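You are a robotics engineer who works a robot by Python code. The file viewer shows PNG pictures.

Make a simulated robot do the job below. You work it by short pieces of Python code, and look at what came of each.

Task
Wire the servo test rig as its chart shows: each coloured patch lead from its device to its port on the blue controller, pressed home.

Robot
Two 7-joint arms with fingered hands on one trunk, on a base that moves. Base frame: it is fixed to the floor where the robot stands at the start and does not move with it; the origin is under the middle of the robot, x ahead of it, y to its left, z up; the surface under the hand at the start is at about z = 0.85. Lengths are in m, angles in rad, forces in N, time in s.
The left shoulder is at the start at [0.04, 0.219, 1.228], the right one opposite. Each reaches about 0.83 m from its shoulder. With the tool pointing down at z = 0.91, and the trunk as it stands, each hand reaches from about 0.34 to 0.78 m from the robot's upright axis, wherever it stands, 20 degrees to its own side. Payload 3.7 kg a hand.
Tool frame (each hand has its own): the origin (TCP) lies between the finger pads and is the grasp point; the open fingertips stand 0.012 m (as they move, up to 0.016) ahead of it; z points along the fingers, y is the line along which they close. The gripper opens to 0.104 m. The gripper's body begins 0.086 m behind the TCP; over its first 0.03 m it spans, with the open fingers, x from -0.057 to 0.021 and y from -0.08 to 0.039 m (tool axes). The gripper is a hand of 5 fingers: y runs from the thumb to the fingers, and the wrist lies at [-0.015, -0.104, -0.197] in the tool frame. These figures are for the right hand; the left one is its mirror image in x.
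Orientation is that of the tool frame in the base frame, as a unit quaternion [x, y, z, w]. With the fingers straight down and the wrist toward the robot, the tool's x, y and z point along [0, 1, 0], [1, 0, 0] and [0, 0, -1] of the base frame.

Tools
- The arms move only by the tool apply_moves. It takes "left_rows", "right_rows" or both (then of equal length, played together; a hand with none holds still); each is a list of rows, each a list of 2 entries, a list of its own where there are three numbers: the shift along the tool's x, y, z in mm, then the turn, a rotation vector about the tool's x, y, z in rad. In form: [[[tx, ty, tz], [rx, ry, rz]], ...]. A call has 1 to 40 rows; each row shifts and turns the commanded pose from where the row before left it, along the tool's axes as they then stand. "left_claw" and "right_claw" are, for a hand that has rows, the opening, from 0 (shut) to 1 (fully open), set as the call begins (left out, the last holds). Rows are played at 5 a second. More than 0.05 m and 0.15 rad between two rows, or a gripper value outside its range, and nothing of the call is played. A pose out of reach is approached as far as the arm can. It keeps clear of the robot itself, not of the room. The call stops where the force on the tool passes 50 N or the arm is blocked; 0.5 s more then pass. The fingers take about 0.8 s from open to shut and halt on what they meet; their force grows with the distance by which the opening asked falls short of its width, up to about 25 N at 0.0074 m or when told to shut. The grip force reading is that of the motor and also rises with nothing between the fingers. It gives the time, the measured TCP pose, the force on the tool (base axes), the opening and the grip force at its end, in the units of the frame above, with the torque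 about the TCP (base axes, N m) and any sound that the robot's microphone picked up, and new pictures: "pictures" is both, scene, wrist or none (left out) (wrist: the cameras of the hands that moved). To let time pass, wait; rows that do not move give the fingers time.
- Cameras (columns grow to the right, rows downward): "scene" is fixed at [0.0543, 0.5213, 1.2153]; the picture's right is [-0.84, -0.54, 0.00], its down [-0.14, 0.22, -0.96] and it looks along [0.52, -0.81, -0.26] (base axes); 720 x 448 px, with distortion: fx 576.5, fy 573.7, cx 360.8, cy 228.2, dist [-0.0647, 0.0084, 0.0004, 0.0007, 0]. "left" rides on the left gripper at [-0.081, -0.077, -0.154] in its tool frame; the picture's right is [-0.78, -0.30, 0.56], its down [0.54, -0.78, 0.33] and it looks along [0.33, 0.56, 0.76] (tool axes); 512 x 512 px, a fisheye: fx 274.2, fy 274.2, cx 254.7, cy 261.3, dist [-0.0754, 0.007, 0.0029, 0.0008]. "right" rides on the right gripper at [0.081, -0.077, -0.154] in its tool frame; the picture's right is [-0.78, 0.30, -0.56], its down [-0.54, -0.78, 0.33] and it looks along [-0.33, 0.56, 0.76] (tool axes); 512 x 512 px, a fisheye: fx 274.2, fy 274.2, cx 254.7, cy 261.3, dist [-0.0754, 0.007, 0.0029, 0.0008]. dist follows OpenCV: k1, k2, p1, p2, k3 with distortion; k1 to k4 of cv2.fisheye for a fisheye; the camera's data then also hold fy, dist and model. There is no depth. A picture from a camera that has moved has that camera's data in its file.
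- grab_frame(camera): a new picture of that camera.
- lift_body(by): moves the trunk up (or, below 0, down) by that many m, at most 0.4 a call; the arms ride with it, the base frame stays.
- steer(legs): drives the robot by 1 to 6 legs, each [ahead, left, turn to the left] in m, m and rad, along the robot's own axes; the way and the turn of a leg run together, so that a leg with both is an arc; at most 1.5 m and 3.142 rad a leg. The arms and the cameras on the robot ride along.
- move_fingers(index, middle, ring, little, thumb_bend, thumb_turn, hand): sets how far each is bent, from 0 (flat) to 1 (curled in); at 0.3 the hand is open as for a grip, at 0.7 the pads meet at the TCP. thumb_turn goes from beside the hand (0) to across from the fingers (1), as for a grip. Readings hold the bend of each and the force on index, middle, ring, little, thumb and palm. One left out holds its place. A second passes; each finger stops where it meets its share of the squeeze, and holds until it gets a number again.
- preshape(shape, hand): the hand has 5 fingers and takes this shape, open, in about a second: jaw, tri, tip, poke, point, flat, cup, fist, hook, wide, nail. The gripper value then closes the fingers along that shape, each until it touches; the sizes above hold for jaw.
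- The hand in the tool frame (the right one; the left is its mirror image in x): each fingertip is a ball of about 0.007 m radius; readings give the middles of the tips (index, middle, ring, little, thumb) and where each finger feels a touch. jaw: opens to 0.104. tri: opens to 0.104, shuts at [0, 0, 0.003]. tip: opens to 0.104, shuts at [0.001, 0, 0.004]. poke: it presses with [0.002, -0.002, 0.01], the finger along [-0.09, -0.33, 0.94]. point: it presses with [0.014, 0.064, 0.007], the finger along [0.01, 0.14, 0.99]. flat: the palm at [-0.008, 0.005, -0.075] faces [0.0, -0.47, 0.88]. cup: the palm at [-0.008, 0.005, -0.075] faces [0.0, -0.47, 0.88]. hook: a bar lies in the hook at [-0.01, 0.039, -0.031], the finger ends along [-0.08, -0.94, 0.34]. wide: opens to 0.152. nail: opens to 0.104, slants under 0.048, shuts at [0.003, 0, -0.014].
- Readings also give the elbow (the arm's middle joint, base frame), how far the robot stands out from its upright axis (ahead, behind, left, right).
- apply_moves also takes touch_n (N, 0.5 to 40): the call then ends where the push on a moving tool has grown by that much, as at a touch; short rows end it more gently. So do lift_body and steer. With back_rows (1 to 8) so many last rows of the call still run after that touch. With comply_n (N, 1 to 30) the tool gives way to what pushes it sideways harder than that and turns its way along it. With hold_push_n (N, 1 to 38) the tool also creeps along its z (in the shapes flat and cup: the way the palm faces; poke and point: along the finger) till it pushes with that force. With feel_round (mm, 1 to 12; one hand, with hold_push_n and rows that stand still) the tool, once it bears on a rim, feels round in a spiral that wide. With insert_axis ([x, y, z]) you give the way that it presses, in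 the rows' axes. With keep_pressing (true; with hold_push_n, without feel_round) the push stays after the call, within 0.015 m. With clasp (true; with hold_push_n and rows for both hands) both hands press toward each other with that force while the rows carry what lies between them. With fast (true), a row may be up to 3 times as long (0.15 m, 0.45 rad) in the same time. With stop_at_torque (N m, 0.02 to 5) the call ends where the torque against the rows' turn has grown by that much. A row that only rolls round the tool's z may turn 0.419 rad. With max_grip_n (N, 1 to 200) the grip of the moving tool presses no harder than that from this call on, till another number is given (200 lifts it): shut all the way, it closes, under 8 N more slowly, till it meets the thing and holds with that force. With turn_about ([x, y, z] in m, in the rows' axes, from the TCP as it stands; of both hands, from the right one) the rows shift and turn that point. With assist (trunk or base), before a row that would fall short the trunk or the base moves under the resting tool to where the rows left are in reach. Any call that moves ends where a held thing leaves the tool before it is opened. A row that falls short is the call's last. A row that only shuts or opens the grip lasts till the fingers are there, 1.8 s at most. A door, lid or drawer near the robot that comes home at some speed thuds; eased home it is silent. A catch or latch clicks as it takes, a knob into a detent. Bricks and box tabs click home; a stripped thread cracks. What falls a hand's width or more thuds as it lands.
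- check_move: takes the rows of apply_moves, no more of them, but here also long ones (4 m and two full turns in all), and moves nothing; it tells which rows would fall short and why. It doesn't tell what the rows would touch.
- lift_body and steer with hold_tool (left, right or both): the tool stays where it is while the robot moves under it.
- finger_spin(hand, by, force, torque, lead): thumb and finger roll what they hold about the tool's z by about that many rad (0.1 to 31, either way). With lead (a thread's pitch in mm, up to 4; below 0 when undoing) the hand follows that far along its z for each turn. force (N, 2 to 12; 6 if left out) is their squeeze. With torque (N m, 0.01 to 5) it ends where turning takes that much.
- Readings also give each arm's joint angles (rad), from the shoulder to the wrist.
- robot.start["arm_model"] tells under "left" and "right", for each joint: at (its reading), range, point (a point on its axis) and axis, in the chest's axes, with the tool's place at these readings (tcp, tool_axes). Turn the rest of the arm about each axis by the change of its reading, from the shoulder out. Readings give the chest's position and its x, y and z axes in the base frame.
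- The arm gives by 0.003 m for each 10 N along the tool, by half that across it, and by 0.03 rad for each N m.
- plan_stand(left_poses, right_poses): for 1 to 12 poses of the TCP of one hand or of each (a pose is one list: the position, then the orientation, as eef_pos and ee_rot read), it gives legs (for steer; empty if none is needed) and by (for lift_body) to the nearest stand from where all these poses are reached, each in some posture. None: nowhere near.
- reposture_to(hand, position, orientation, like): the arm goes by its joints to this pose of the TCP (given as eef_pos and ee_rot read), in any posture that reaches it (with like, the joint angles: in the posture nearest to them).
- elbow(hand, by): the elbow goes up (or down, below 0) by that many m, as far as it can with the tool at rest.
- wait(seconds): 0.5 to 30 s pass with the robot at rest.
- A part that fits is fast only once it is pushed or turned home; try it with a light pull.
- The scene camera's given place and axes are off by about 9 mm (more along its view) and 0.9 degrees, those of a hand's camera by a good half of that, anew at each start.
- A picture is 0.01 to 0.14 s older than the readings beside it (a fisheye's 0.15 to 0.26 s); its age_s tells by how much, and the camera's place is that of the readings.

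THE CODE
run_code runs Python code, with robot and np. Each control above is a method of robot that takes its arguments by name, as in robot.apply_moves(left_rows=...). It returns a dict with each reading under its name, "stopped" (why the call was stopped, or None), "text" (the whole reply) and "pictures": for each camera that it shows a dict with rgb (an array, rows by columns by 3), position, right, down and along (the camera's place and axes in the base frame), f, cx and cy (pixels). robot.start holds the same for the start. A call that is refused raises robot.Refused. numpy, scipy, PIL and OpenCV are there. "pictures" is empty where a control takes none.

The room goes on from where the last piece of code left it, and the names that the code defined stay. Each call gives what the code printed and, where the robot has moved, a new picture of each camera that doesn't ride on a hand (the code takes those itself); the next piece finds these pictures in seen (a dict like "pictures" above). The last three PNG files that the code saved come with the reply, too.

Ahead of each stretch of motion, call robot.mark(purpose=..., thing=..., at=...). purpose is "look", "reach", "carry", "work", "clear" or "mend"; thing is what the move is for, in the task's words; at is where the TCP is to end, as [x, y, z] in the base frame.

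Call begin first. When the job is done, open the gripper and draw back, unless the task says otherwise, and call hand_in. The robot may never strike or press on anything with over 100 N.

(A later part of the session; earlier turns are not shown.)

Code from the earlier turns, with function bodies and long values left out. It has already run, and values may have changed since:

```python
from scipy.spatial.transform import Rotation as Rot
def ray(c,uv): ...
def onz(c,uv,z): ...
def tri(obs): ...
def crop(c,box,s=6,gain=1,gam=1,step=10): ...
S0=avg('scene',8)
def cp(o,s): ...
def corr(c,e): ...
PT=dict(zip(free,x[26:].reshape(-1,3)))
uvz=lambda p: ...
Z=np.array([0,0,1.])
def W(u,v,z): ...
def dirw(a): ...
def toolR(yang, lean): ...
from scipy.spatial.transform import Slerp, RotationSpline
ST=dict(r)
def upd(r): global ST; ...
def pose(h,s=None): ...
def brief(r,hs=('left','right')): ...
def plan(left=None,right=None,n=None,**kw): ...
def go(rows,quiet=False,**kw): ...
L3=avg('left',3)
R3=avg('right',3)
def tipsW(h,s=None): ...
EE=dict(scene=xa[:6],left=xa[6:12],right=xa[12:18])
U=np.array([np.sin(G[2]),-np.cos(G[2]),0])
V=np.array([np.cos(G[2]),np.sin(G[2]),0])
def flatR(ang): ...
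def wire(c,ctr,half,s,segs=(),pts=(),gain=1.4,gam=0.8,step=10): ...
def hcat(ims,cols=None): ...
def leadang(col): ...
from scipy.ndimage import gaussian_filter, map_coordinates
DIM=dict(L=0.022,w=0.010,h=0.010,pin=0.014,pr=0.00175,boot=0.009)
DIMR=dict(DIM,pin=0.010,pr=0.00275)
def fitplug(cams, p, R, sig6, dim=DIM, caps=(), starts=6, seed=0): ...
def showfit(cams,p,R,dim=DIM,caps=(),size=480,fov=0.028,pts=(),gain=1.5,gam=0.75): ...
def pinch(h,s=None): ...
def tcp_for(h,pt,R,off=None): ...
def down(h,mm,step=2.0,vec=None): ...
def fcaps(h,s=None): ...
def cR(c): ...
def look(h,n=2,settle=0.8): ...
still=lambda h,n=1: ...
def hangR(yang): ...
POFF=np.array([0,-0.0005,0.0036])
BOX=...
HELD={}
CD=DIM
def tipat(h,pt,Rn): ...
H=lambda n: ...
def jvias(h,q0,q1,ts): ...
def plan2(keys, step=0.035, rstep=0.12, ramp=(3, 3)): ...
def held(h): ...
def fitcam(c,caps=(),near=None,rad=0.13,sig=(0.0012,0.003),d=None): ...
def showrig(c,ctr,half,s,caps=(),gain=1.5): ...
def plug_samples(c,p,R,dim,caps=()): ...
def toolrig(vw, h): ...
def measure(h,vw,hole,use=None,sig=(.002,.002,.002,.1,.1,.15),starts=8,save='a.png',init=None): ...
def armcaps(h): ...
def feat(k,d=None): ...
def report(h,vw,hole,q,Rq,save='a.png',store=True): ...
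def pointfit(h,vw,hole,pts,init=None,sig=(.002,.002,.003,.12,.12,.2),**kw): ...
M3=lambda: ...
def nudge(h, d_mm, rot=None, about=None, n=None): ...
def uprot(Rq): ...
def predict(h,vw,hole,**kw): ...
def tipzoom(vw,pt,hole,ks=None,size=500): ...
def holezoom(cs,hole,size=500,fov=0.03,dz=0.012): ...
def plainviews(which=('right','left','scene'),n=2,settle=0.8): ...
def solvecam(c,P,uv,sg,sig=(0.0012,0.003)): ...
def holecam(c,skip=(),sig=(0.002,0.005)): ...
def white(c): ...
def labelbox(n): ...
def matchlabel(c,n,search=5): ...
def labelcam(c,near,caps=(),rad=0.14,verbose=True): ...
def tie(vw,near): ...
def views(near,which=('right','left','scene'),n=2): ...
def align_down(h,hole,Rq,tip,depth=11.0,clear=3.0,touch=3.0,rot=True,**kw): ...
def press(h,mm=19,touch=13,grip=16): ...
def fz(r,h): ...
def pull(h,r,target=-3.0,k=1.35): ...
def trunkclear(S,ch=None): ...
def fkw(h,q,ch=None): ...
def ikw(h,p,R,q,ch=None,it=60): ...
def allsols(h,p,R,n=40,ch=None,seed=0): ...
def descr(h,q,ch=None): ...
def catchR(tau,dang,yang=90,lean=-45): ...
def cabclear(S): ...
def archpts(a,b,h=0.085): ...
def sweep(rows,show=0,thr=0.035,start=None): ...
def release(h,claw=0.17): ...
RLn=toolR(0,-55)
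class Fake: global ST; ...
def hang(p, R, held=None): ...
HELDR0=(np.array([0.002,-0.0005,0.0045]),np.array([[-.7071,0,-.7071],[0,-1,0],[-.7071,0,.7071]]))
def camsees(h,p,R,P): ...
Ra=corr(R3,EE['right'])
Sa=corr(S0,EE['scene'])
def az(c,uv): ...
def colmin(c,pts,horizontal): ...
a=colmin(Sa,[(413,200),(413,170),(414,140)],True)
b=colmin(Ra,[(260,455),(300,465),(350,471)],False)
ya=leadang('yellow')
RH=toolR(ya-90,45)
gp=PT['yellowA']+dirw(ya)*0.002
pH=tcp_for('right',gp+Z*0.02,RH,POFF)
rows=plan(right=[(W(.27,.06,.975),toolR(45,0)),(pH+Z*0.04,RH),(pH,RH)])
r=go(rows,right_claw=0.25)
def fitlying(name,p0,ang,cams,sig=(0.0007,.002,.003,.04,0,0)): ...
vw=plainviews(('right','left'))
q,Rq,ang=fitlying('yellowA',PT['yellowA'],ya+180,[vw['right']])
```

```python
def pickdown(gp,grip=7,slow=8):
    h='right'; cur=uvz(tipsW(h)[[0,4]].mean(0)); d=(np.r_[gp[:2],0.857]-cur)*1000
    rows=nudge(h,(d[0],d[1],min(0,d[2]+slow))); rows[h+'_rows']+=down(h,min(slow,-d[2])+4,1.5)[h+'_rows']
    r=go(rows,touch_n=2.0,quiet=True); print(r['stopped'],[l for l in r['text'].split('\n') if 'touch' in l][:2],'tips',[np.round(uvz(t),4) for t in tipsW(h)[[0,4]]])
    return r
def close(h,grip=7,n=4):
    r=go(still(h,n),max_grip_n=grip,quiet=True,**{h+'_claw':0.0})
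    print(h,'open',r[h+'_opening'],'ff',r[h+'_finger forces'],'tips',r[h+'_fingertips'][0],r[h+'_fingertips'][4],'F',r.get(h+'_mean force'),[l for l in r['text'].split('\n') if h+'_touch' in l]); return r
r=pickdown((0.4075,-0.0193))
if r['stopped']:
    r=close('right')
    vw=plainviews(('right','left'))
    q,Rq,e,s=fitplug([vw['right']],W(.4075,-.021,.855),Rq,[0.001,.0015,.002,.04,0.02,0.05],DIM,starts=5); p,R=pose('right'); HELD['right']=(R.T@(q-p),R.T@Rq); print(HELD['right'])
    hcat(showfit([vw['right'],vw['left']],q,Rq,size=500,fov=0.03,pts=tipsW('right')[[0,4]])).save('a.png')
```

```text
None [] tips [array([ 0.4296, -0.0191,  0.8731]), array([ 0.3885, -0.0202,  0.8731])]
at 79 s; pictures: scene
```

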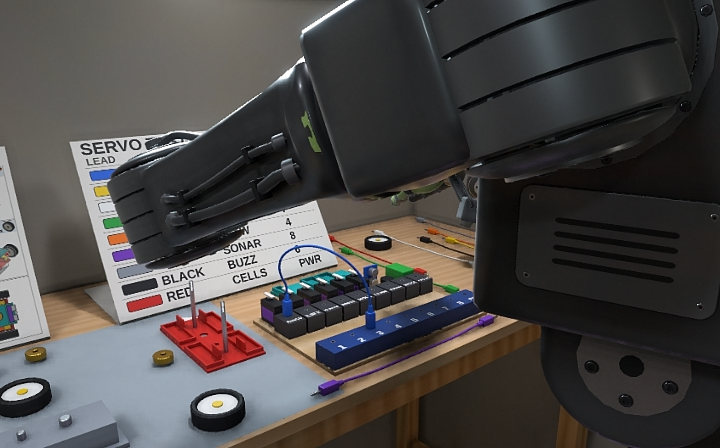

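```python
brief(r,['right']); print(r['chest position'])
print(robot.check_move(**down('right',20,2))['text'])
```

```text
t 78.6 stopped: None
  > right hand out of reach, approached as far as the arm can: row 2 (row 2: joint 1 at its end (1 is at the shoulder); short by 0.004 m and 0.0 rad)
  > right joints allow a turn about the tool's z of: [0.0, -2.793]
  right uvz [ 0.4096 -0.0172  0.8755] F [-0.3  0.1  0.1] T [0.02 0.02 0.01] open 0.0268 grip 0.1 ff [0.0, 0.0, 0.0, 0.1, 0.0, 0.0] 
     q [-1.143, 2.204, -0.04, 1.487, 1.758, -1.316, 1.794] elbow [ 0.296 -0.037  1.288] tips [-0.0001, 0.0199, 0.0035] [0.0001, -0.0212, 0.0032]
[0.0956, 0.0635, 1.2252]
right hand would fall short: row 3, 7, 9 (row 3: joint 1 at its end (1 is at the shoulder); short by 0.004 m and 0.0 rad; another posture of the arm reaches the last pose; with assist the robot looks for a place from which the rows are in reach)
right fingertips at the last pose, as now bent (base frame): [[0.29, -0.542, 0.853], [0.325, -0.527, 0.894], [0.32, -0.522, 0.912], [0.317, -0.52, 0.926], [0.301, -0.502, 0.853]]
at 79 s; pictures: scene
```

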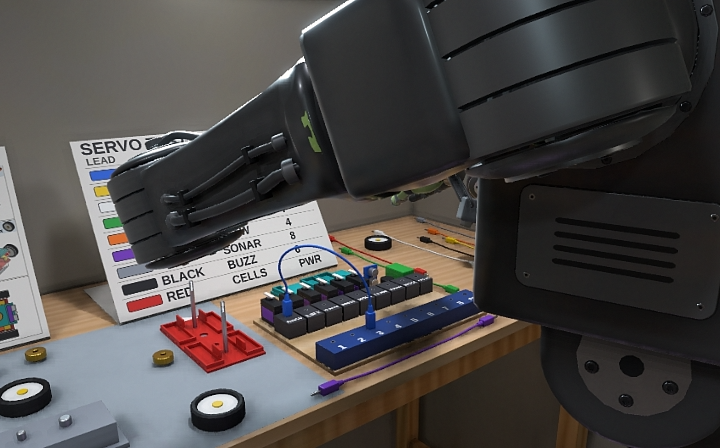

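```python
r=upd(robot.lift_body(by=-0.02,touch_n=2.0)); brief(r,['right']); print(r['chest position'],r['trunk travel left (down, up)'])
vw=plainviews(('right','left'))
q,Rq,ang=fitlying('yellowA',W(.4075,-.021,.855),ya+180,[vw['right']],sig=(0.001,.002,.002,.04,0,0))
hcat(showfit([vw['right'],vw['left']],q,Rq,size=500,fov=0.03,pts=tipsW('right')[[0,4]])).save('a.png')
```

```text
t 80.4 stopped: the force on the tool changed by as much as was asked; the commanded pose is now the measured one
  > right_touch: [-, -, -, -, [0.0026, -0.0242, 0.0123]]
  right uvz [ 0.4102 -0.016   0.8605] F [0.7 0.9 1.9] T [ 0.    0.02 -0.03] open 0.0253 grip 0.1 ff [0.2, 0.0, 0.0, 0.1, 1.1, 0.0] 
     q [-1.14, 2.204, -0.044, 1.484, 1.759, -1.318, 1.789] elbow [ 0.298 -0.037  1.272] tips [-0.0001, 0.0199, 0.0035] [0.0001, -0.0212, 0.0032]
[0.0944, 0.0632, 1.2102] [-0.45, 0.022]
yellowA moved [ 0.5 -0.9 -0. ] [ 0.4084 -0.0209  0.8557] ang -91.4 score -59 pinch [ 0.4107 -0.02    0.8588]
at 80 s; pictures: scene, a.png
```

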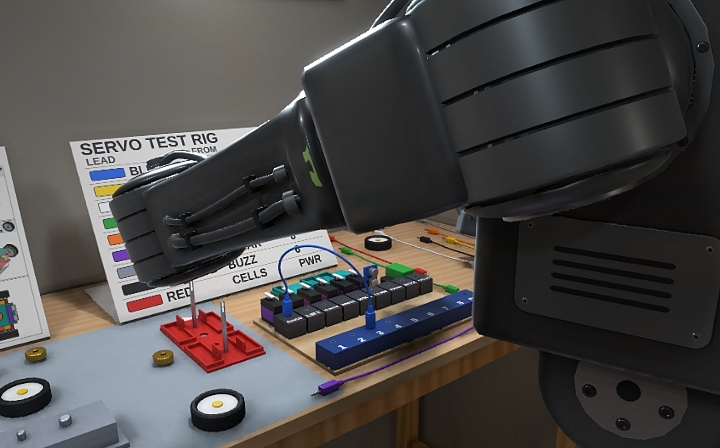

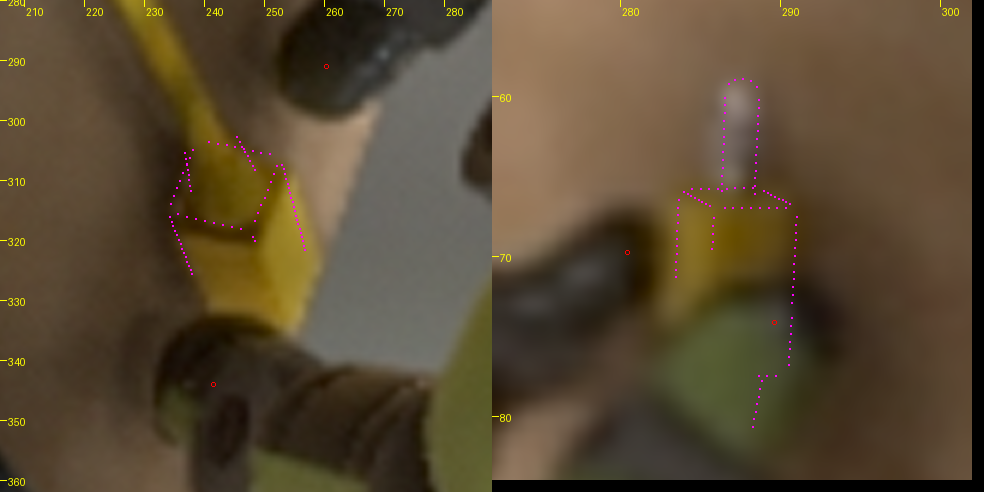

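```python
rows=nudge('right',(-2.8,0.5,0.0),n=1); print(robot.check_move(**rows)['text'].split('\n')[0])
rows['right_rows']+=still('right',4)['right_rows']
r=go(rows,right_claw=0.0,max_grip_n=7)
vw=plainviews(('right','left'))
q,Rq,e,s=fitplug([vw['right']],W(.4075,-.021,.8555),flatR(ya+180),[0.001,.0015,.002,.04,0.02,0.05],DIM,starts=6); p,R=pose('right'); HELD['right']=(R.T@(q-p),R.T@Rq); print(HELD['right'],s)
hcat(showfit([vw['right'],vw['left']],q,Rq,size=500,fov=0.03,pts=tipsW('right')[[0,4]])).save('a.png')
```

```text
every row is in reach
t 81.9 stopped: None
  > left_mean force: [-0.22, 0.12, 0.15]
  > right_mean force: [-0.42, -0.21, 1.56]
  > right_touch: [[0.0017, 0.0076, 0.0067], -, -, -, [-0.0001, -0.0051, 0.0034]]
  > right joints allow a turn about the tool's z of: [0.0, -2.793]
  right uvz [ 0.4073 -0.0157  0.8612] F [ 1.1 -0.4  2.9] T [-0.02 -0.04 -0.01] open 0.0053 grip 3.3 ff [6.6, 0.1, 0.0, 0.0, 4.2, 0.0] 
     q [-1.138, 2.208, -0.042, 1.492, 1.761, -1.321, 1.796] elbow [ 0.295 -0.036  1.272] tips [0.0015, 0.0111, 0.0037] [-0.0002, -0.0107, 0.0028]
(array([0.0022, 0.0021, 0.0064]), array([[-0.7091,  0.0347, -0.7042],
       [-0.0101, -0.9992, -0.0391],
       [-0.705 , -0.0206,  0.7089]])) -56.61859497002252
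at 82 s; pictures: scene, a.png
```

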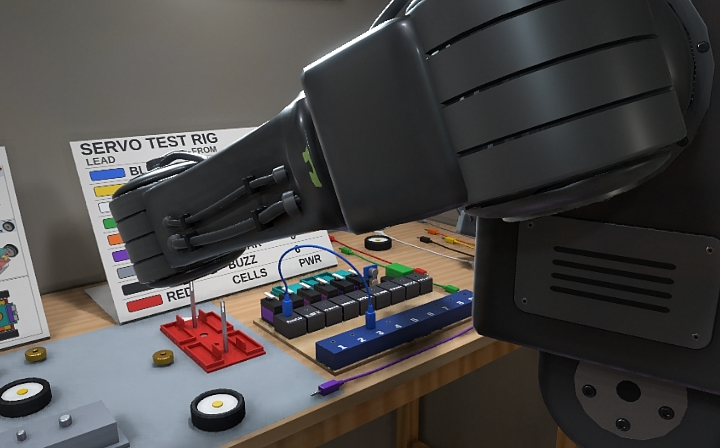

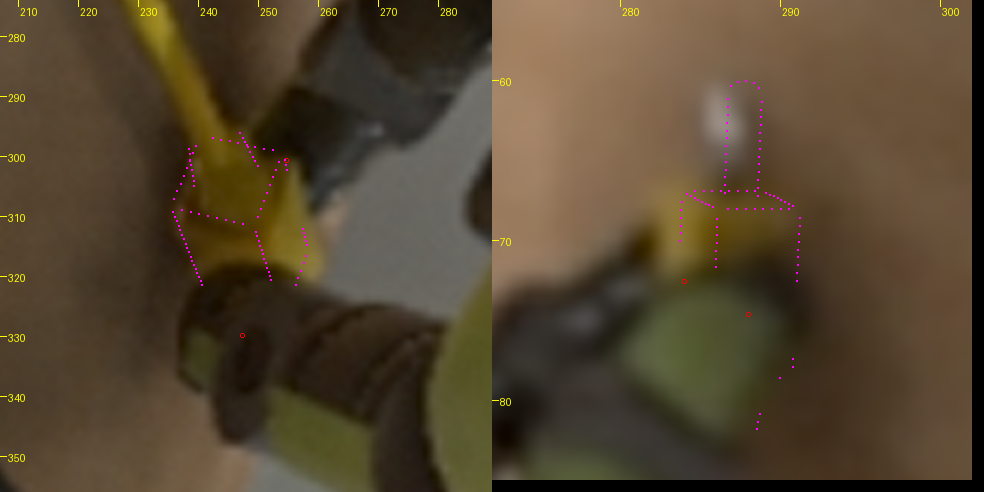

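```python
HELD['right']=(np.array([0.001,0.0,0.005]),HELDR0[1].copy())
RC=catchR(50,45); pC=W(.19,.13,1.27); P2,yang2=hang(pC,RC); p,R=pose('right'); pl0,Rl0=pose('left')
pre=lambda P2,d=0.075:tcp_for('left',P2-d*(0.35*U+0.93*V-0.1*Z),RLn,POFF)
vr=[(p+Z*0.035+V*0.004,R),(W(.40,.07,1.04),toolR(15,40)),(W(.35,.13,1.19),toolR(55,25)),(pC,RC)]
rows=plan2(dict(right=vr,left=[(pl0+(pre(P2)-pl0)*t,RLn) for t in(0.1,0.5,0.9,1)]),step=0.03,ramp=(3,5))
print(robot.check_move(**rows)['text'].split('\n')[0]); sweep(rows,show=5);
```

```text
every row is in reach
   0 False sep 0.403 [-1.12  2.17 -0.    1.49  1.72 -1.37  1.79] [ 1.2  -0.09 -1.51  1.89  0.35 -1.11 -0.13]
   5 True sep 0.343 [-0.75  2.24 -0.12  1.53  1.71 -1.53  1.63] [ 1.21 -0.18 -1.51  1.85  0.34 -1.15 -0.12]
   10 True sep 0.313 [-0.37  2.34 -0.13  1.62  1.59 -1.49  1.3 ] [ 1.21 -0.27 -1.51  1.79  0.33 -1.18 -0.1 ]
   15 True sep 0.302 [ 0.08  2.3  -0.12  1.81  1.51 -1.31  0.95] [ 1.21 -0.33 -1.51  1.75  0.32 -1.2  -0.09]
   20 True sep 0.285 [ 0.6   2.13 -0.24  2.01  1.52 -1.07  0.73] [ 1.21 -0.35 -1.51  1.73  0.32 -1.2  -0.09]
   25 True sep 0.267 [ 0.98  2.02 -0.52  2.14  1.55 -0.76  0.6 ] [ 1.21 -0.35 -1.51  1.73  0.32 -1.2  -0.09]
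   27 True sep 0.264 [ 1.02  2.01 -0.56  2.16  1.56 -0.7   0.58] [ 1.21 -0.35 -1.51  1.73  0.32 -1.2  -0.09]
  rows 28 near: [(0.009, 'r:table', 'index', 0)]
  end right [ 1.02  2.01 -0.56  2.16  1.56 -0.7   0.58] elbow [ 0.41 -0.29  1.29] min margin 0.03
  end left [ 1.21 -0.35 -1.51  1.73  0.32 -1.2  -0.09] elbow [-0.27 -0.11  1.11] min margin 0.05
  sep [0.4  0.37 0.33 0.32 0.31 0.3  0.29 0.28 0.27 0.26]
at 82 s; pictures: scene
```

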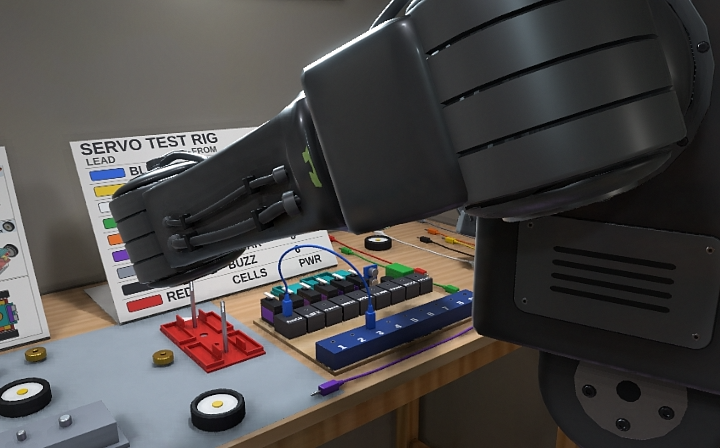

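```python
pC=W(.14,.13,1.27); P2,yang2=hang(pC,RC); vr[-1]=(pC,RC); vr[-2]=(W(.33,.13,1.19),toolR(55,25))
rows=plan2(dict(right=vr,left=[(pl0+(pre(P2)-pl0)*t,RLn) for t in(0.1,0.5,0.9,1)]),step=0.03,ramp=(3,5))
ck=lambda rows:robot.check_move(**rows)['text'].split('\n')[0]
m=ck(rows); print(m); sweep(rows)
if m.startswith('every'):
    robot.mark(purpose='carry',thing='yellow patch lead',at=list(map(float,pC)))
    r=go(rows,left_claw=0.3)
    r=upd(robot.wait(seconds=1.0))
    vw=plainviews(('left','right'),n=1)
    P2,_=hang(*pose('right'))
    hcat([wire(vw[k],P2,60,4,pts=[P2],gain=1.5) for k in vw]+[crop(vw['right'],(16,200,336,512),1,gain=1.4,step=0)]).save('a.png')
```

```text
every row is in reach
   0 False sep 0.404 [-1.12  2.17 -0.    1.49  1.72 -1.37  1.79] [ 1.2  -0.09 -1.51  1.89  0.35 -1.11 -0.13]
  rows 28 near: [(0.009, 'r:table', 'index', 0)]
  end right [ 0.81  1.93 -0.31  2.24  1.37 -0.79  0.85] elbow [ 0.41 -0.26  1.3 ] min margin 0.03
  end left [ 1.22 -0.2  -1.5   1.89  0.34 -1.21 -0.1 ] elbow [-0.32 -0.1   1.11] min margin 0.20
  sep [0.4  0.38 0.35 0.34 0.33 0.32 0.3  0.29 0.27 0.26]
t 88.0 stopped: None
  > right_touch: [[0.0009, 0.0061, 0.0043], -, -, -, [0.0005, -0.0052, 0.0039]]
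  > left joints allow a turn about the tool's z of: [1.047, -1.047]
  > right joints allow a turn about the tool's z of: [2.618, -3.491]
  right uvz [0.1435 0.1291 1.2696] F [-0.4  1.   0.1] T [ 0.02  0.01 -0.02] open 0.0082 grip 3.1 ff [3.4, 0.0, 0.1, 0.1, 3.4, 0.0] 
     q [0.918, 1.878, -0.375, 2.253, 1.353, -0.852, 0.829] elbow [ 0.41  -0.251  1.282] tips [0.0015, 0.0111, 0.0037] [-0.0002, -0.0107, 0.0028]
  left uvz [0.068  0.0133 1.0419] F [ 1.1  0.6 -0.2] T [ 0.01 -0.01  0.03] open 0.0306 grip 0.0 ff [0.0, 0.0, 0.1, 0.0, 0.1, 0.0] 
     q [1.265, -0.188, -1.539, 1.908, 0.351, -1.203, -0.033] elbow [-0.328 -0.099  1.126] tips [0.0011, 0.0232, 0.0043] [-0.0001, -0.024, 0.0035]
at 91 s; pictures: scene, a.png
```

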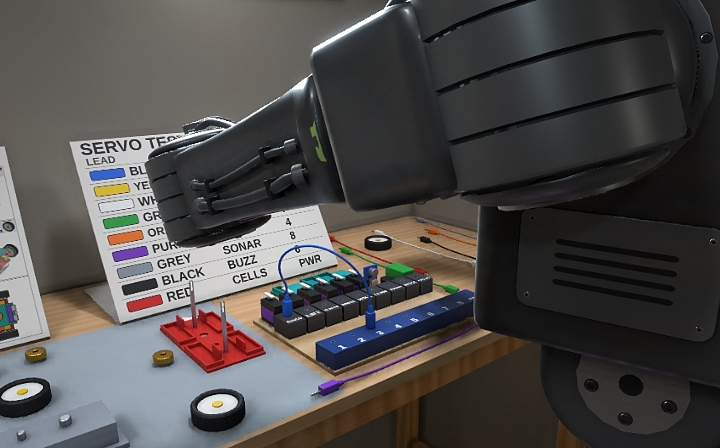

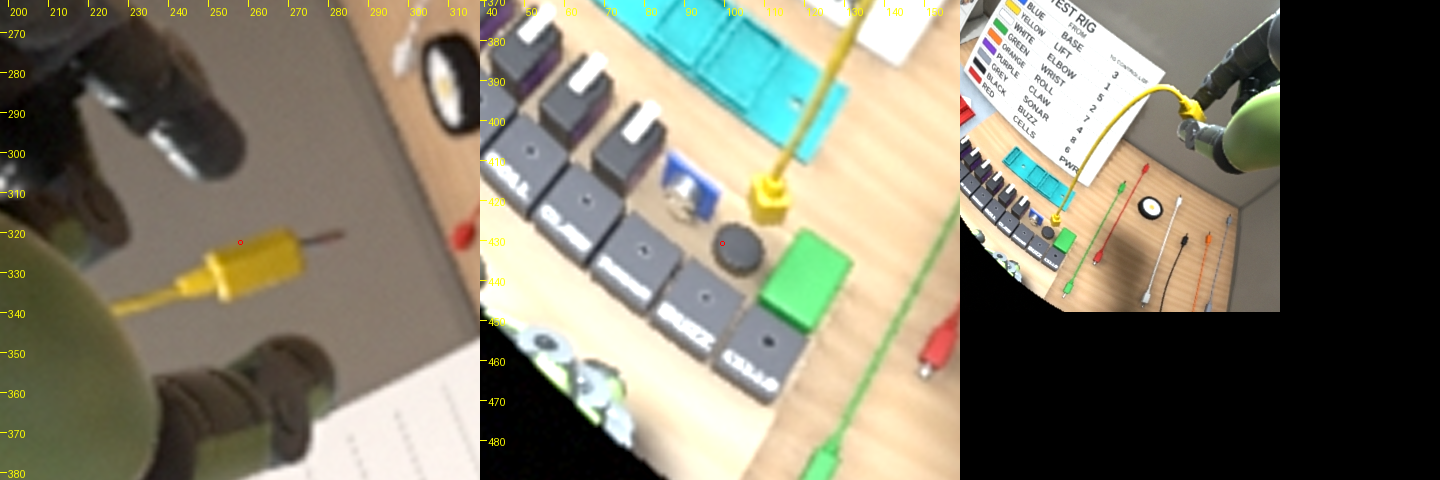

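```python
def fithang(vw,l,r_,yang=0,sig=(.002,.002,.002,.04,.04,.35),starts=8):
    P,e=tri([(vw['left'],l),(vw['right'],r_)])
    q,Rq,ee,s=fitplug([vw['left'],vw['right']],P,hangR(yang),sig,CD,starts=starts); ya=np.degrees(np.arctan2(Rq[:,1]@V,Rq[:,1]@U))
    print('tri',uvz(P),e,'fit',uvz(q),'axis',np.round(M3()@Rq[:,2],2),'yang %.0f'%ya,'score %.0f'%s)
    hcat(showfit([vw['left'],vw['right']],q,Rq,CD,size=500,fov=0.028,gain=1.2)).save('a.png'); return q,Rq,ya
q2,Rq2,ya2=fithang(vw,(261,327.5),(110.5,420))
```

```text
tri [0.1001 0.1104 1.0296] [array([0. , 0.4]), array([0.2, 0.3])] fit [0.1004 0.1099 1.0296] axis [ 0.03 -0.04 -1.  ] yang -27 score -189
at 91 s; pictures: a.png
```

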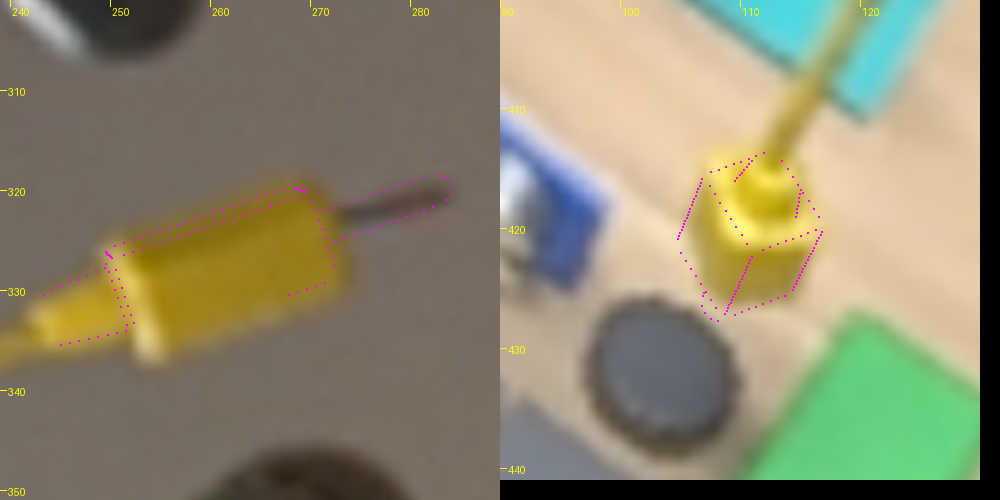

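```python
vw=plainviews(('left','right'),n=2)
hcat(showfit([vw['right']],*held('right'),size=600,fov=0.03,pts=tipsW('right')[[0,4]],gain=1.2)+[crop(vw['right'],(100,240,300,440),3,gain=1.2,step=20)]).save('a.png')
brief(upd(robot.wait(seconds=0.5)),['right'])
```

```text
t 91.2 stopped: None
  > left_mean force: [0.01, 0.17, 0.06]
  > right_mean force: [0.07, -0.17, -0.22]
  > right_touch: [[0.0008, 0.0052, 0.004], -, -, -, [0.0015, -0.005, 0.0033]]
  right uvz [0.1435 0.1291 1.2694] F [-0.5 -0.6 -0.1] T [-0.04  0.02  0.04] open 0.0078 grip 3.7 ff [3.2, 0.0, 0.0, 0.0, 3.3, 0.0] 
     q [0.916, 1.88, -0.375, 2.251, 1.353, -0.852, 0.829] elbow [ 0.41  -0.251  1.282] tips [0.0015, 0.0111, 0.0037] [0.0015, -0.01, 0.0032]
at 91 s; pictures: scene, a.png
```

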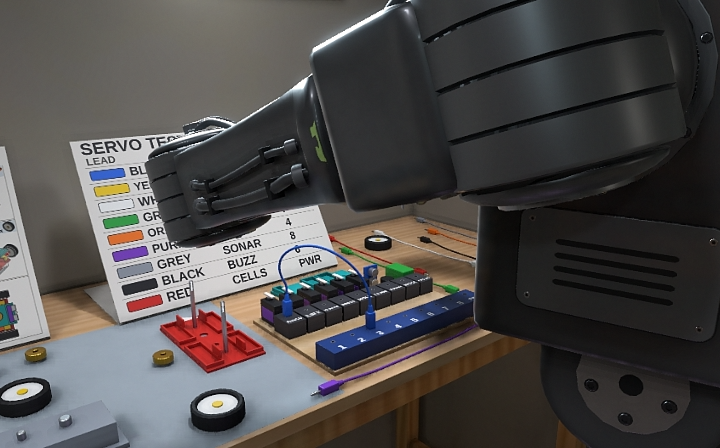

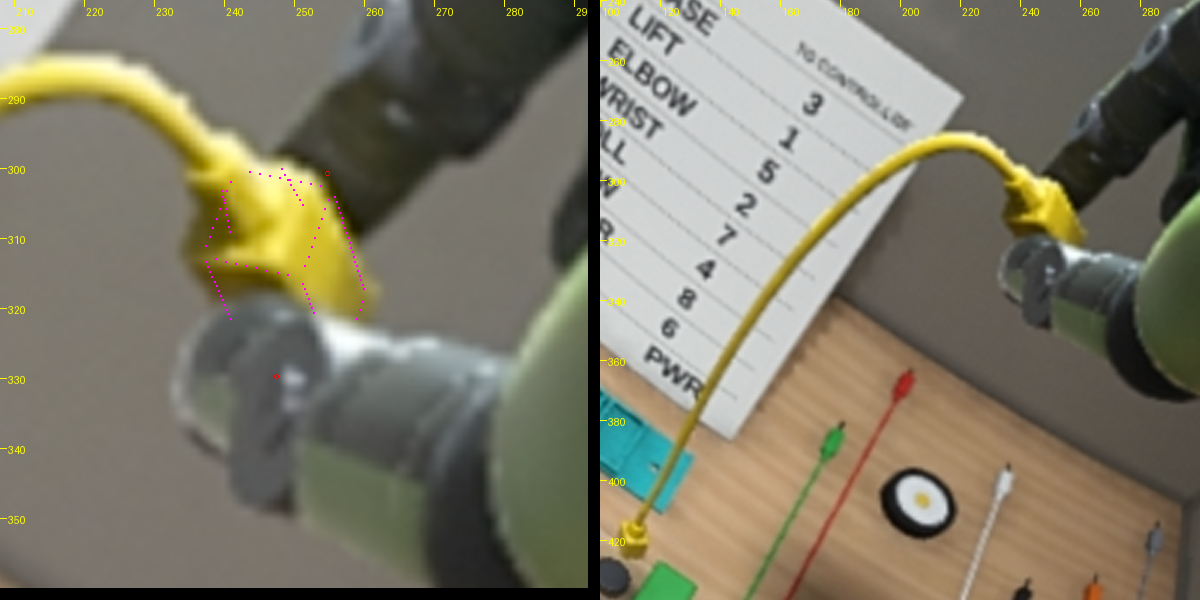

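```python
RLc=toolR(-42,-55); app=dirw(-42+90); tgt=q2+Z*0.002
robot.mark(purpose='reach',thing='yellow patch lead, free plug',at=list(map(float,tcp_for('left',tgt,RLc,POFF))))
rows=plan(left=[(tcp_for('left',tgt-app*0.055,RLc,POFF),toolR(-32,-55)),(tcp_for('left',tgt-app*0.018,RLc,POFF),RLc)],step=0.025); print(ck(rows)); sweep(rows)
rows.update(still('right',len(rows['left_rows'])))
r=go(rows,right_claw=0.0,max_grip_n=20)
vw=plainviews(('left','right'))
def refithang(vw,q,yang,sig=(.002,.002,.002,.05,.05,.25)):
    q,Rq,ee,s=fitplug([vw['left'],vw['right']],q,hangR(yang),sig,CD,starts=6); ya=np.degrees(np.arctan2(Rq[:,1]@V,Rq[:,1]@U))
    print('fit',uvz(q),'axis',np.round(M3()@Rq[:,2],2),'yang %.0f'%ya,'score %.0f'%s,'pinch',uvz(tipsW('left')[[0,4]].mean(0)))
    hcat(showfit([vw['left'],vw['right']],q,Rq,CD,size=500,fov=0.03,gain=1.2,pts=tipsW('left')[[0,4]])).save('a.png'); return q,Rq,ya
q2,Rq2,ya2=refithang(vw,q2,-42)
```

```text
every row is in reach
  rows 9 near: []
  end left [ 1.4  -0.12 -1.54  1.3   1.98 -0.58 -1.84] elbow [-0.35 -0.09  1.16] min margin 0.23
t 93.7 stopped: None
  > right_touch: [[0.0019, 0.0056, 0.004], -, -, -, [0.0009, -0.0053, 0.0032]]
  > left joints allow a turn about the tool's z of: [1.222, -2.618]
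  > right joints allow a turn about the tool's z of: [2.618, -3.491]
  left uvz [0.0885 0.0927 1.0337] F [ 0.6  0.5 -0.5] T [ 0.01 -0.02 -0.01] open 0.0306 grip 0.1 ff [0.1, 0.0, 0.0, 0.1, 0.1, 0.0] 
     q [1.407, -0.115, -1.545, 1.312, 1.988, -0.578, -1.84] elbow [-0.35  -0.094  1.166] tips [0.0011, 0.0232, 0.0043] [-0.0001, -0.024, 0.0035]
  right uvz [0.1433 0.129  1.2695] F [-0.3  0.5  0.5] T [ 0.01 -0.01  0.02] open 0.0048 grip 8.6 ff [8.3, 0.0, 0.0, 0.0, 8.4, 0.1] 
     q [0.908, 1.887, -0.365, 2.251, 1.36, -0.848, 0.829] elbow [ 0.411 -0.254  1.285] tips [0.0008, 0.0101, 0.0037] [0.0002, -0.0106, 0.0032]
fit [0.0973 0.1118 1.0253] axis [ 0.01  0.03 -1.  ] yang -42 score -147 pinch [0.0891 0.0957 1.0319]
at 94 s; pictures: scene, a.png
```

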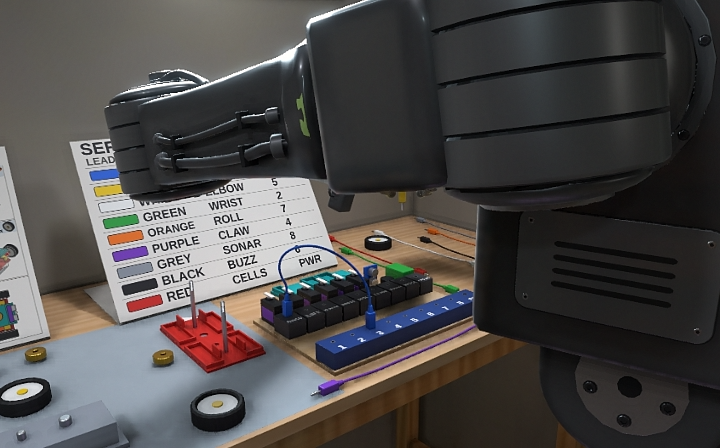

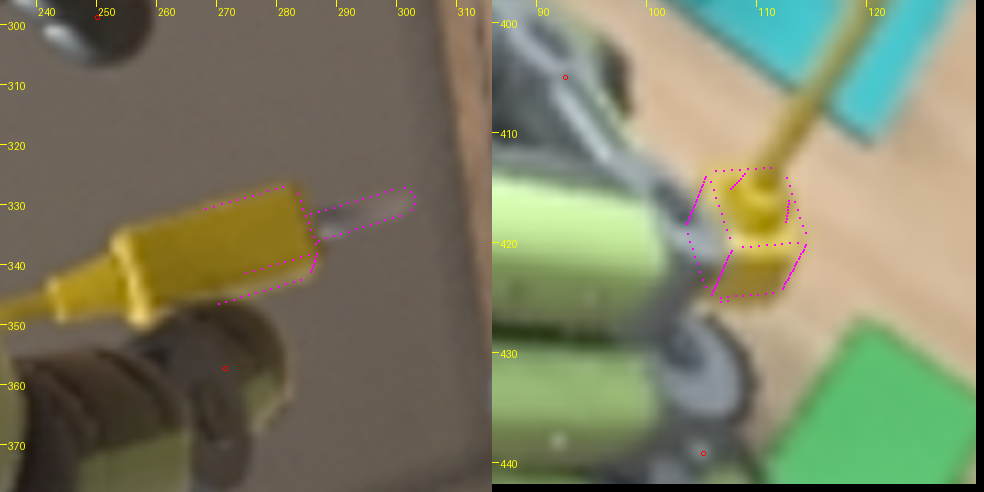

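```python
def catch(q2,Rc_,grip=5):
    tgt=q2+Z*0.002; rows=plan(left=[(tcp_for('left',tgt,Rc_,POFF),Rc_)],step=0.008,ramp=(1,1)); go(rows,quiet=True)
    r=close('left',grip,5)
    vw=plainviews(('left',)); p,R=pose('left'); vw['left']['caps']=fcaps('left')
    R0_=R@Rc_.T@hangR(np.degrees(np.arctan2(Rc_[:,1]@V,Rc_[:,1]@U)))
    q,Rq,e,s=fitplug([vw['left']],p+R@pinch('left')-Z*0.002,R0_,(.0015,.0015,.002,.15,.08,.15),CD,starts=8); HELD['left']=(R.T@(q-p),R.T@Rq)
    print('left holds',np.round(HELD['left'][0]*1000,1),np.round(HELD['left'][1][:,2],2),'y',np.round(HELD['left'][1][:,1],2),'score %.0f'%s)
    hcat(showfit([vw['left']],q,Rq,CD,size=500,fov=0.03,gain=1.3,pts=tipsW('left')[[0,4]])).save('a.png')
catch(q2,RLc)
vw=plainviews(('right',)); vw['right']['caps']=fcaps('right')
crop(vw['right'],(220,280,280,340),10,gain=1.1,step=5).save('b.png')
```

```text
left open 0.0043 ff [5.1, 0.0, 0.1, 0.1, 5.2, 0.0] tips [-0.0019, 0.0115, 0.0053] [0.0002, -0.0111, 0.0033] F [0.12, -0.1, -0.07] ['left_touch: [[0.0004, 0.0069, 0.005], -, -, -, [-0.0007, -0.0053, 0.0025]]']
left holds [-2.2  1.5  4.4] [-0.78 -0.    0.63] y [-0.05  1.   -0.06] score -151
at 98 s; pictures: scene, a.png, b.png
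```

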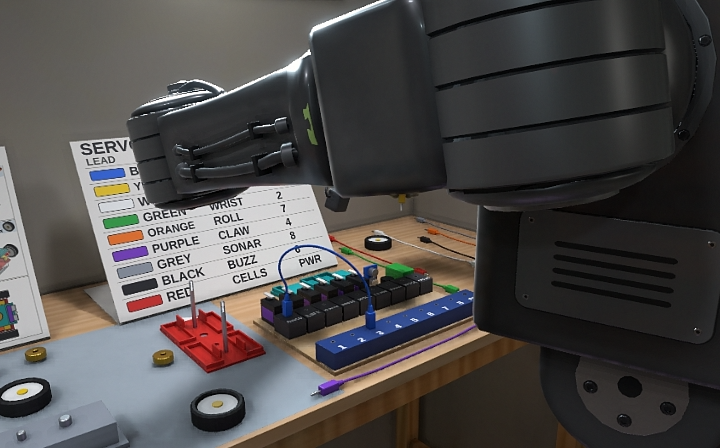

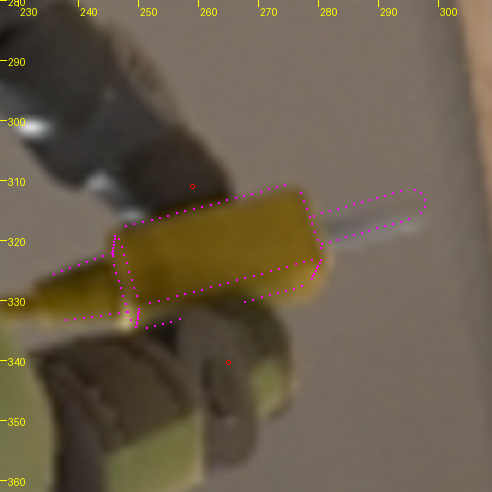

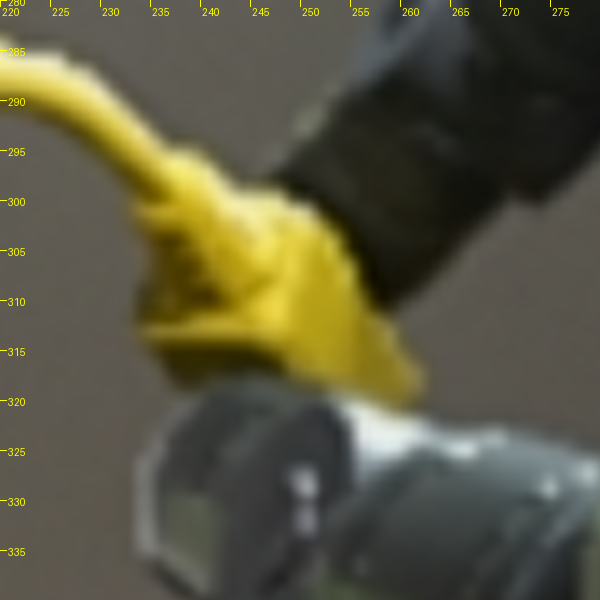

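```python
q,Rq,tip=pointfit('right',vw,'D2',[('right',(1,1,-1),(248.3,313.7),.6),('right',(-1,1,-1),(233.8,313),.6),('right',(1,-1,-1),(251.3,301.5),.8),('right',(1,-1,1),(262.2,318),.6),('right','boot',(236.2,298.7),.5)],sig=(.0015,.001,.002,.12,.2,.15))
print('phi',np.degrees(np.arctan2(HELD['right'][1][0,2],HELD['right'][1][2,2])))
def descend_plan(dev,lwait,yangR=85,qD=(0.3,0.66,-0.78,2.06,0.07,-0.92,1.69),hover=0.02,**kw):
    pT,RT=tipat('right',H(dev)+Z*hover,toolR(yangR,-45)); qT,ok=ikw('right',pT,RT,qD); q0=np.array(ST['right_joint angles']); print('qT',np.round(qT,2),ok)
    ts=[.2,.4,.6,.8]; vj=jvias('right',q0,qT,ts); p0=pose('right')[0]
    pL,RLu=tipat('left',lwait,RLn); l0,Rl0=pose('left'); sl=Slerp([0,1],Rot.from_matrix([Rl0,RLu]))
    for v in vj: print('  via',np.round(uvz(v[0]),3),'pin',np.round(M3()@v[1]@HELD['right'][1][:,2],2))
    return vj,(pT,RT),(pL,RLu),sl
vj,eR,eL,sl=descend_plan('D2',W(-.135,-.03,.915))
```

```text
resid [('r', (1, 1, -1), [(-1.2), (-0.1)]), ('r', (-1, 1, -1), [(0.2), (0.0)]), ('r', (1, -1, -1), [(-0.3), (-0.4)]), ('r', (1, -1, 1), [(0.0), (-0.0)]), ('r', 'boot', [(0.4), (0.2)])]
right axis [ 0.718  0.461 -0.521] | tip-hole mm [256.   33.7 372.1] | in tool [ 1.3 -0.3  5. ] [-0.85 -0.03  0.53] y [-0.01 -1.   -0.08]
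phi -58.26852918015728
qT [ 0.14  0.91 -0.58  2.13  0.23 -0.56  1.84] True
  via [0.101 0.165 1.207] pin [ 0.62  0.43 -0.66]
  via [0.056 0.183 1.134] pin [ 0.49  0.36 -0.79]
  via [0.008 0.179 1.058] pin [ 0.34  0.27 -0.9 ]
  via [-0.042  0.153  0.987] pin [ 0.18  0.14 -0.97]
at 98 s; pictures: a.png
```

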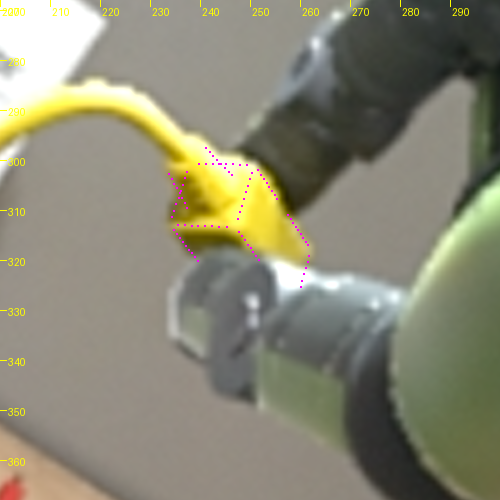

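```python
def descend_rows(dev,lwait,yangR=85,qD=(0.3,0.66,-0.78,2.06,0.07,-0.92,1.69),hover=0.02,zhi=1.03,lvia=None,step=0.03):
    pT,RT=tipat('right',H(dev)+Z*hover,toolR(yangR,-45)); pHi=pT.copy(); pHi[2]=zhi; pHi+=U*0.015+V*0.005
    qT,ok=ikw('right',pT,RT,qD); qH,ok2=ikw('right',pHi,RT,qT); q0=np.array(ST['right_joint angles']); print('qT',np.round(qT,2),ok,'qH',np.round(qH,2),ok2)
    vj=jvias('right',q0,qH,[.25,.5,.75])
    pL,RLu=tipat('left',lwait,RLn); l0,Rl0=pose('left'); sl=Slerp([0,1],Rot.from_matrix([Rl0,RLu])); lHi=pL.copy(); lHi[2]=zhi-0.005
    vl=[(l0+(lHi-l0)*t+Z*dz,sl(tt).as_matrix()) for t,tt,dz in((.12,.25,.01),(.4,.55,.015),(.72,.85,.012))]+[(lHi+U*0.005,RLu),(pL,RLu)]
    return plan2(dict(right=vj+[(pHi,RT),(pT,RT)],left=vl),step=step,rstep=0.11)
rows=descend_rows('D2',W(-.14,-.025,.915),hover=0.022); print(ck(rows)); sweep(rows,show=4);
```

```text
qT [ 0.14  0.92 -0.58  2.13  0.23 -0.56  1.84] True qH [ 0.33  1.1  -0.53  2.3   0.51 -0.73  1.86] True
every row is in reach
   0 True sep 0.239 [ 0.9   1.88 -0.39  2.25  1.34 -0.83  0.85] [ 1.38 -0.17 -1.52  1.2   2.   -0.61 -1.89]
   4 True sep 0.167 [ 0.79  1.65 -0.46  2.27  1.11 -0.82  1.13] [ 1.71 -0.06 -1.87  1.54  1.71 -0.18 -1.13]
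   8 True sep 0.143 [ 0.64  1.41 -0.59  2.28  0.8  -0.75  1.52] [ 1.41  0.26 -1.57  2.07  0.68 -0.76 -0.26]
   12 True sep 0.153 [ 0.4   1.15 -0.62  2.3   0.48 -0.71  1.93] [ 1.29  0.53 -1.55  2.43  0.47 -1.01 -0.07]
   16 True sep 0.145 [ 0.2   0.97 -0.66  2.15  0.19 -0.57  1.94] [ 1.1   0.57 -1.66  2.35  0.22 -0.89 -0.1 ]
   17 True sep 0.145 [ 0.19  0.96 -0.66  2.13  0.17 -0.55  1.94] [ 1.08  0.57 -1.66  2.33  0.19 -0.87 -0.1 ]
  rows 18 near: [(0.017, 'r:horn', 'little', 17), (0.019, 'r:lead', 'blue', 'thumb', 14), (0.023, 'r:servo', 'little', 17), (0.029, 'r:dev', 'little', 17)]
  end right [ 0.19  0.96 -0.66  2.13  0.17 -0.55  1.94] elbow [ 0.33 -0.16  1.03] min margin 0.21
  end left [ 1.08  0.57 -1.66  2.33  0.19 -0.87 -0.1 ] elbow [-0.54 -0.21  1.08] min margin 0.08
  sep [0.24 0.19 0.15 0.15 0.15 0.15]
at 98 s; pictures: scene
```

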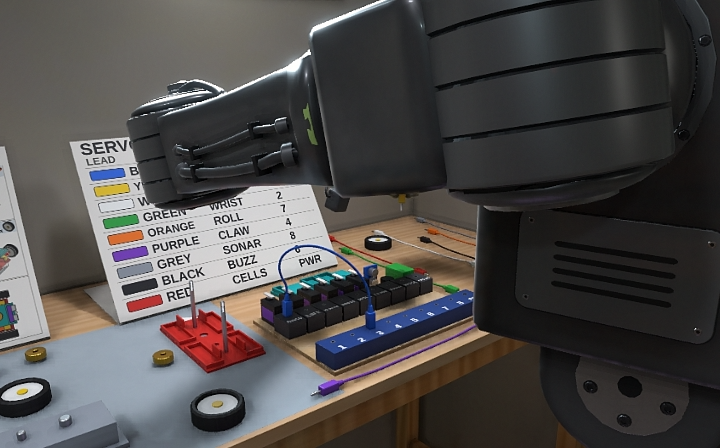

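```python
robot.mark(purpose='carry',thing='yellow patch lead to LIFT',at=list(map(float,H('D2')+Z*0.05)))
r=go(rows)
vw=views(H('D2'))
q,Rq,tip=predict('right',vw,'D2')
hcat([crop(vw['left'],(130,200,380,450),3,gain=1.5,gam=0.8,step=20),crop(vw['right'],(130,262,380,512),3,gain=1.2,gam=0.8,step=20)]).save('b.png')
```

```text
t 102.5 stopped: None
  > left_touch: [[-0.0005, 0.0057, 0.0044], -, -, -, [-0.0011, -0.0049, 0.0028]]
  > right_touch: [[0.0005, 0.0057, 0.0044], -, -, -, [0.0003, -0.0047, 0.0034]]
  > left joints allow a turn about the tool's z of: [2.269, -2.269]
  > right joints allow a turn about the tool's z of: [2.094, -5.934]
  right uvz [-0.0925  0.1088  0.9304] F [-0.4 -0.2  0.4] T [ 0.02 -0.01 -0.01] open 0.0047 grip 9.2 ff [8.5, 0.1, 0.0, 0.0, 8.5, 0.0] 
     q [0.166, 0.929, -0.614, 2.136, 0.209, -0.572, 1.878] elbow [ 0.323 -0.162  1.021] tips [0.0008, 0.0101, 0.0037] [0.0002, -0.0106, 0.0032]
  left uvz [-0.1399 -0.0267  0.9466] F [ 0.6 -0.3 -0.7] T [-0.02 -0.03 -0.02] open 0.0043 grip 5.9 ff [5.4, 0.1, 0.1, 0.0, 5.2, 0.1] 
     q [1.098, 0.567, -1.67, 2.342, 0.195, -0.892, -0.086] elbow [-0.537 -0.212  1.084] tips [-0.0019, 0.0115, 0.0053] [0.0002, -0.0111, 0.0033]
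  cam [-1.1  0.2  0.2 -0.4  0.4  2.7] C1(0.90 2.2,0.3 r0.4) C2(0.92 2.3,0.2 r0.3) D1(0.93 1.2,-0.3 r0.2)
  cam [ 1.1  0.7 -1.3 -0.   0.8  0.6] C1(0.98 -2.1,-1.3 r0.3) C2(0.97 -1.8,-0.8 r0.1) C3(0.98 -1.7,-0.7 r0.0) C4(0.98 -1.6,-0.5 r0.1) D1(0.92 -1.4,-1.3 r0.4) D3(0.83 -0.9,0.2 r1.0) D4(0.91 -1.1,-0.4 r0.2) D6(0.93 -1.0,-0.4 r0.1)
right axis [-0.001 -0.004 -1.   ] | tip-hole mm [-2.9  1.4 21.5] | in tool [ 1.3 -0.3  5. ] [-0.85 -0.03  0.53] y [-0.01 -1.   -0.08]
at 103 s; pictures: scene, a.png, b.png
```

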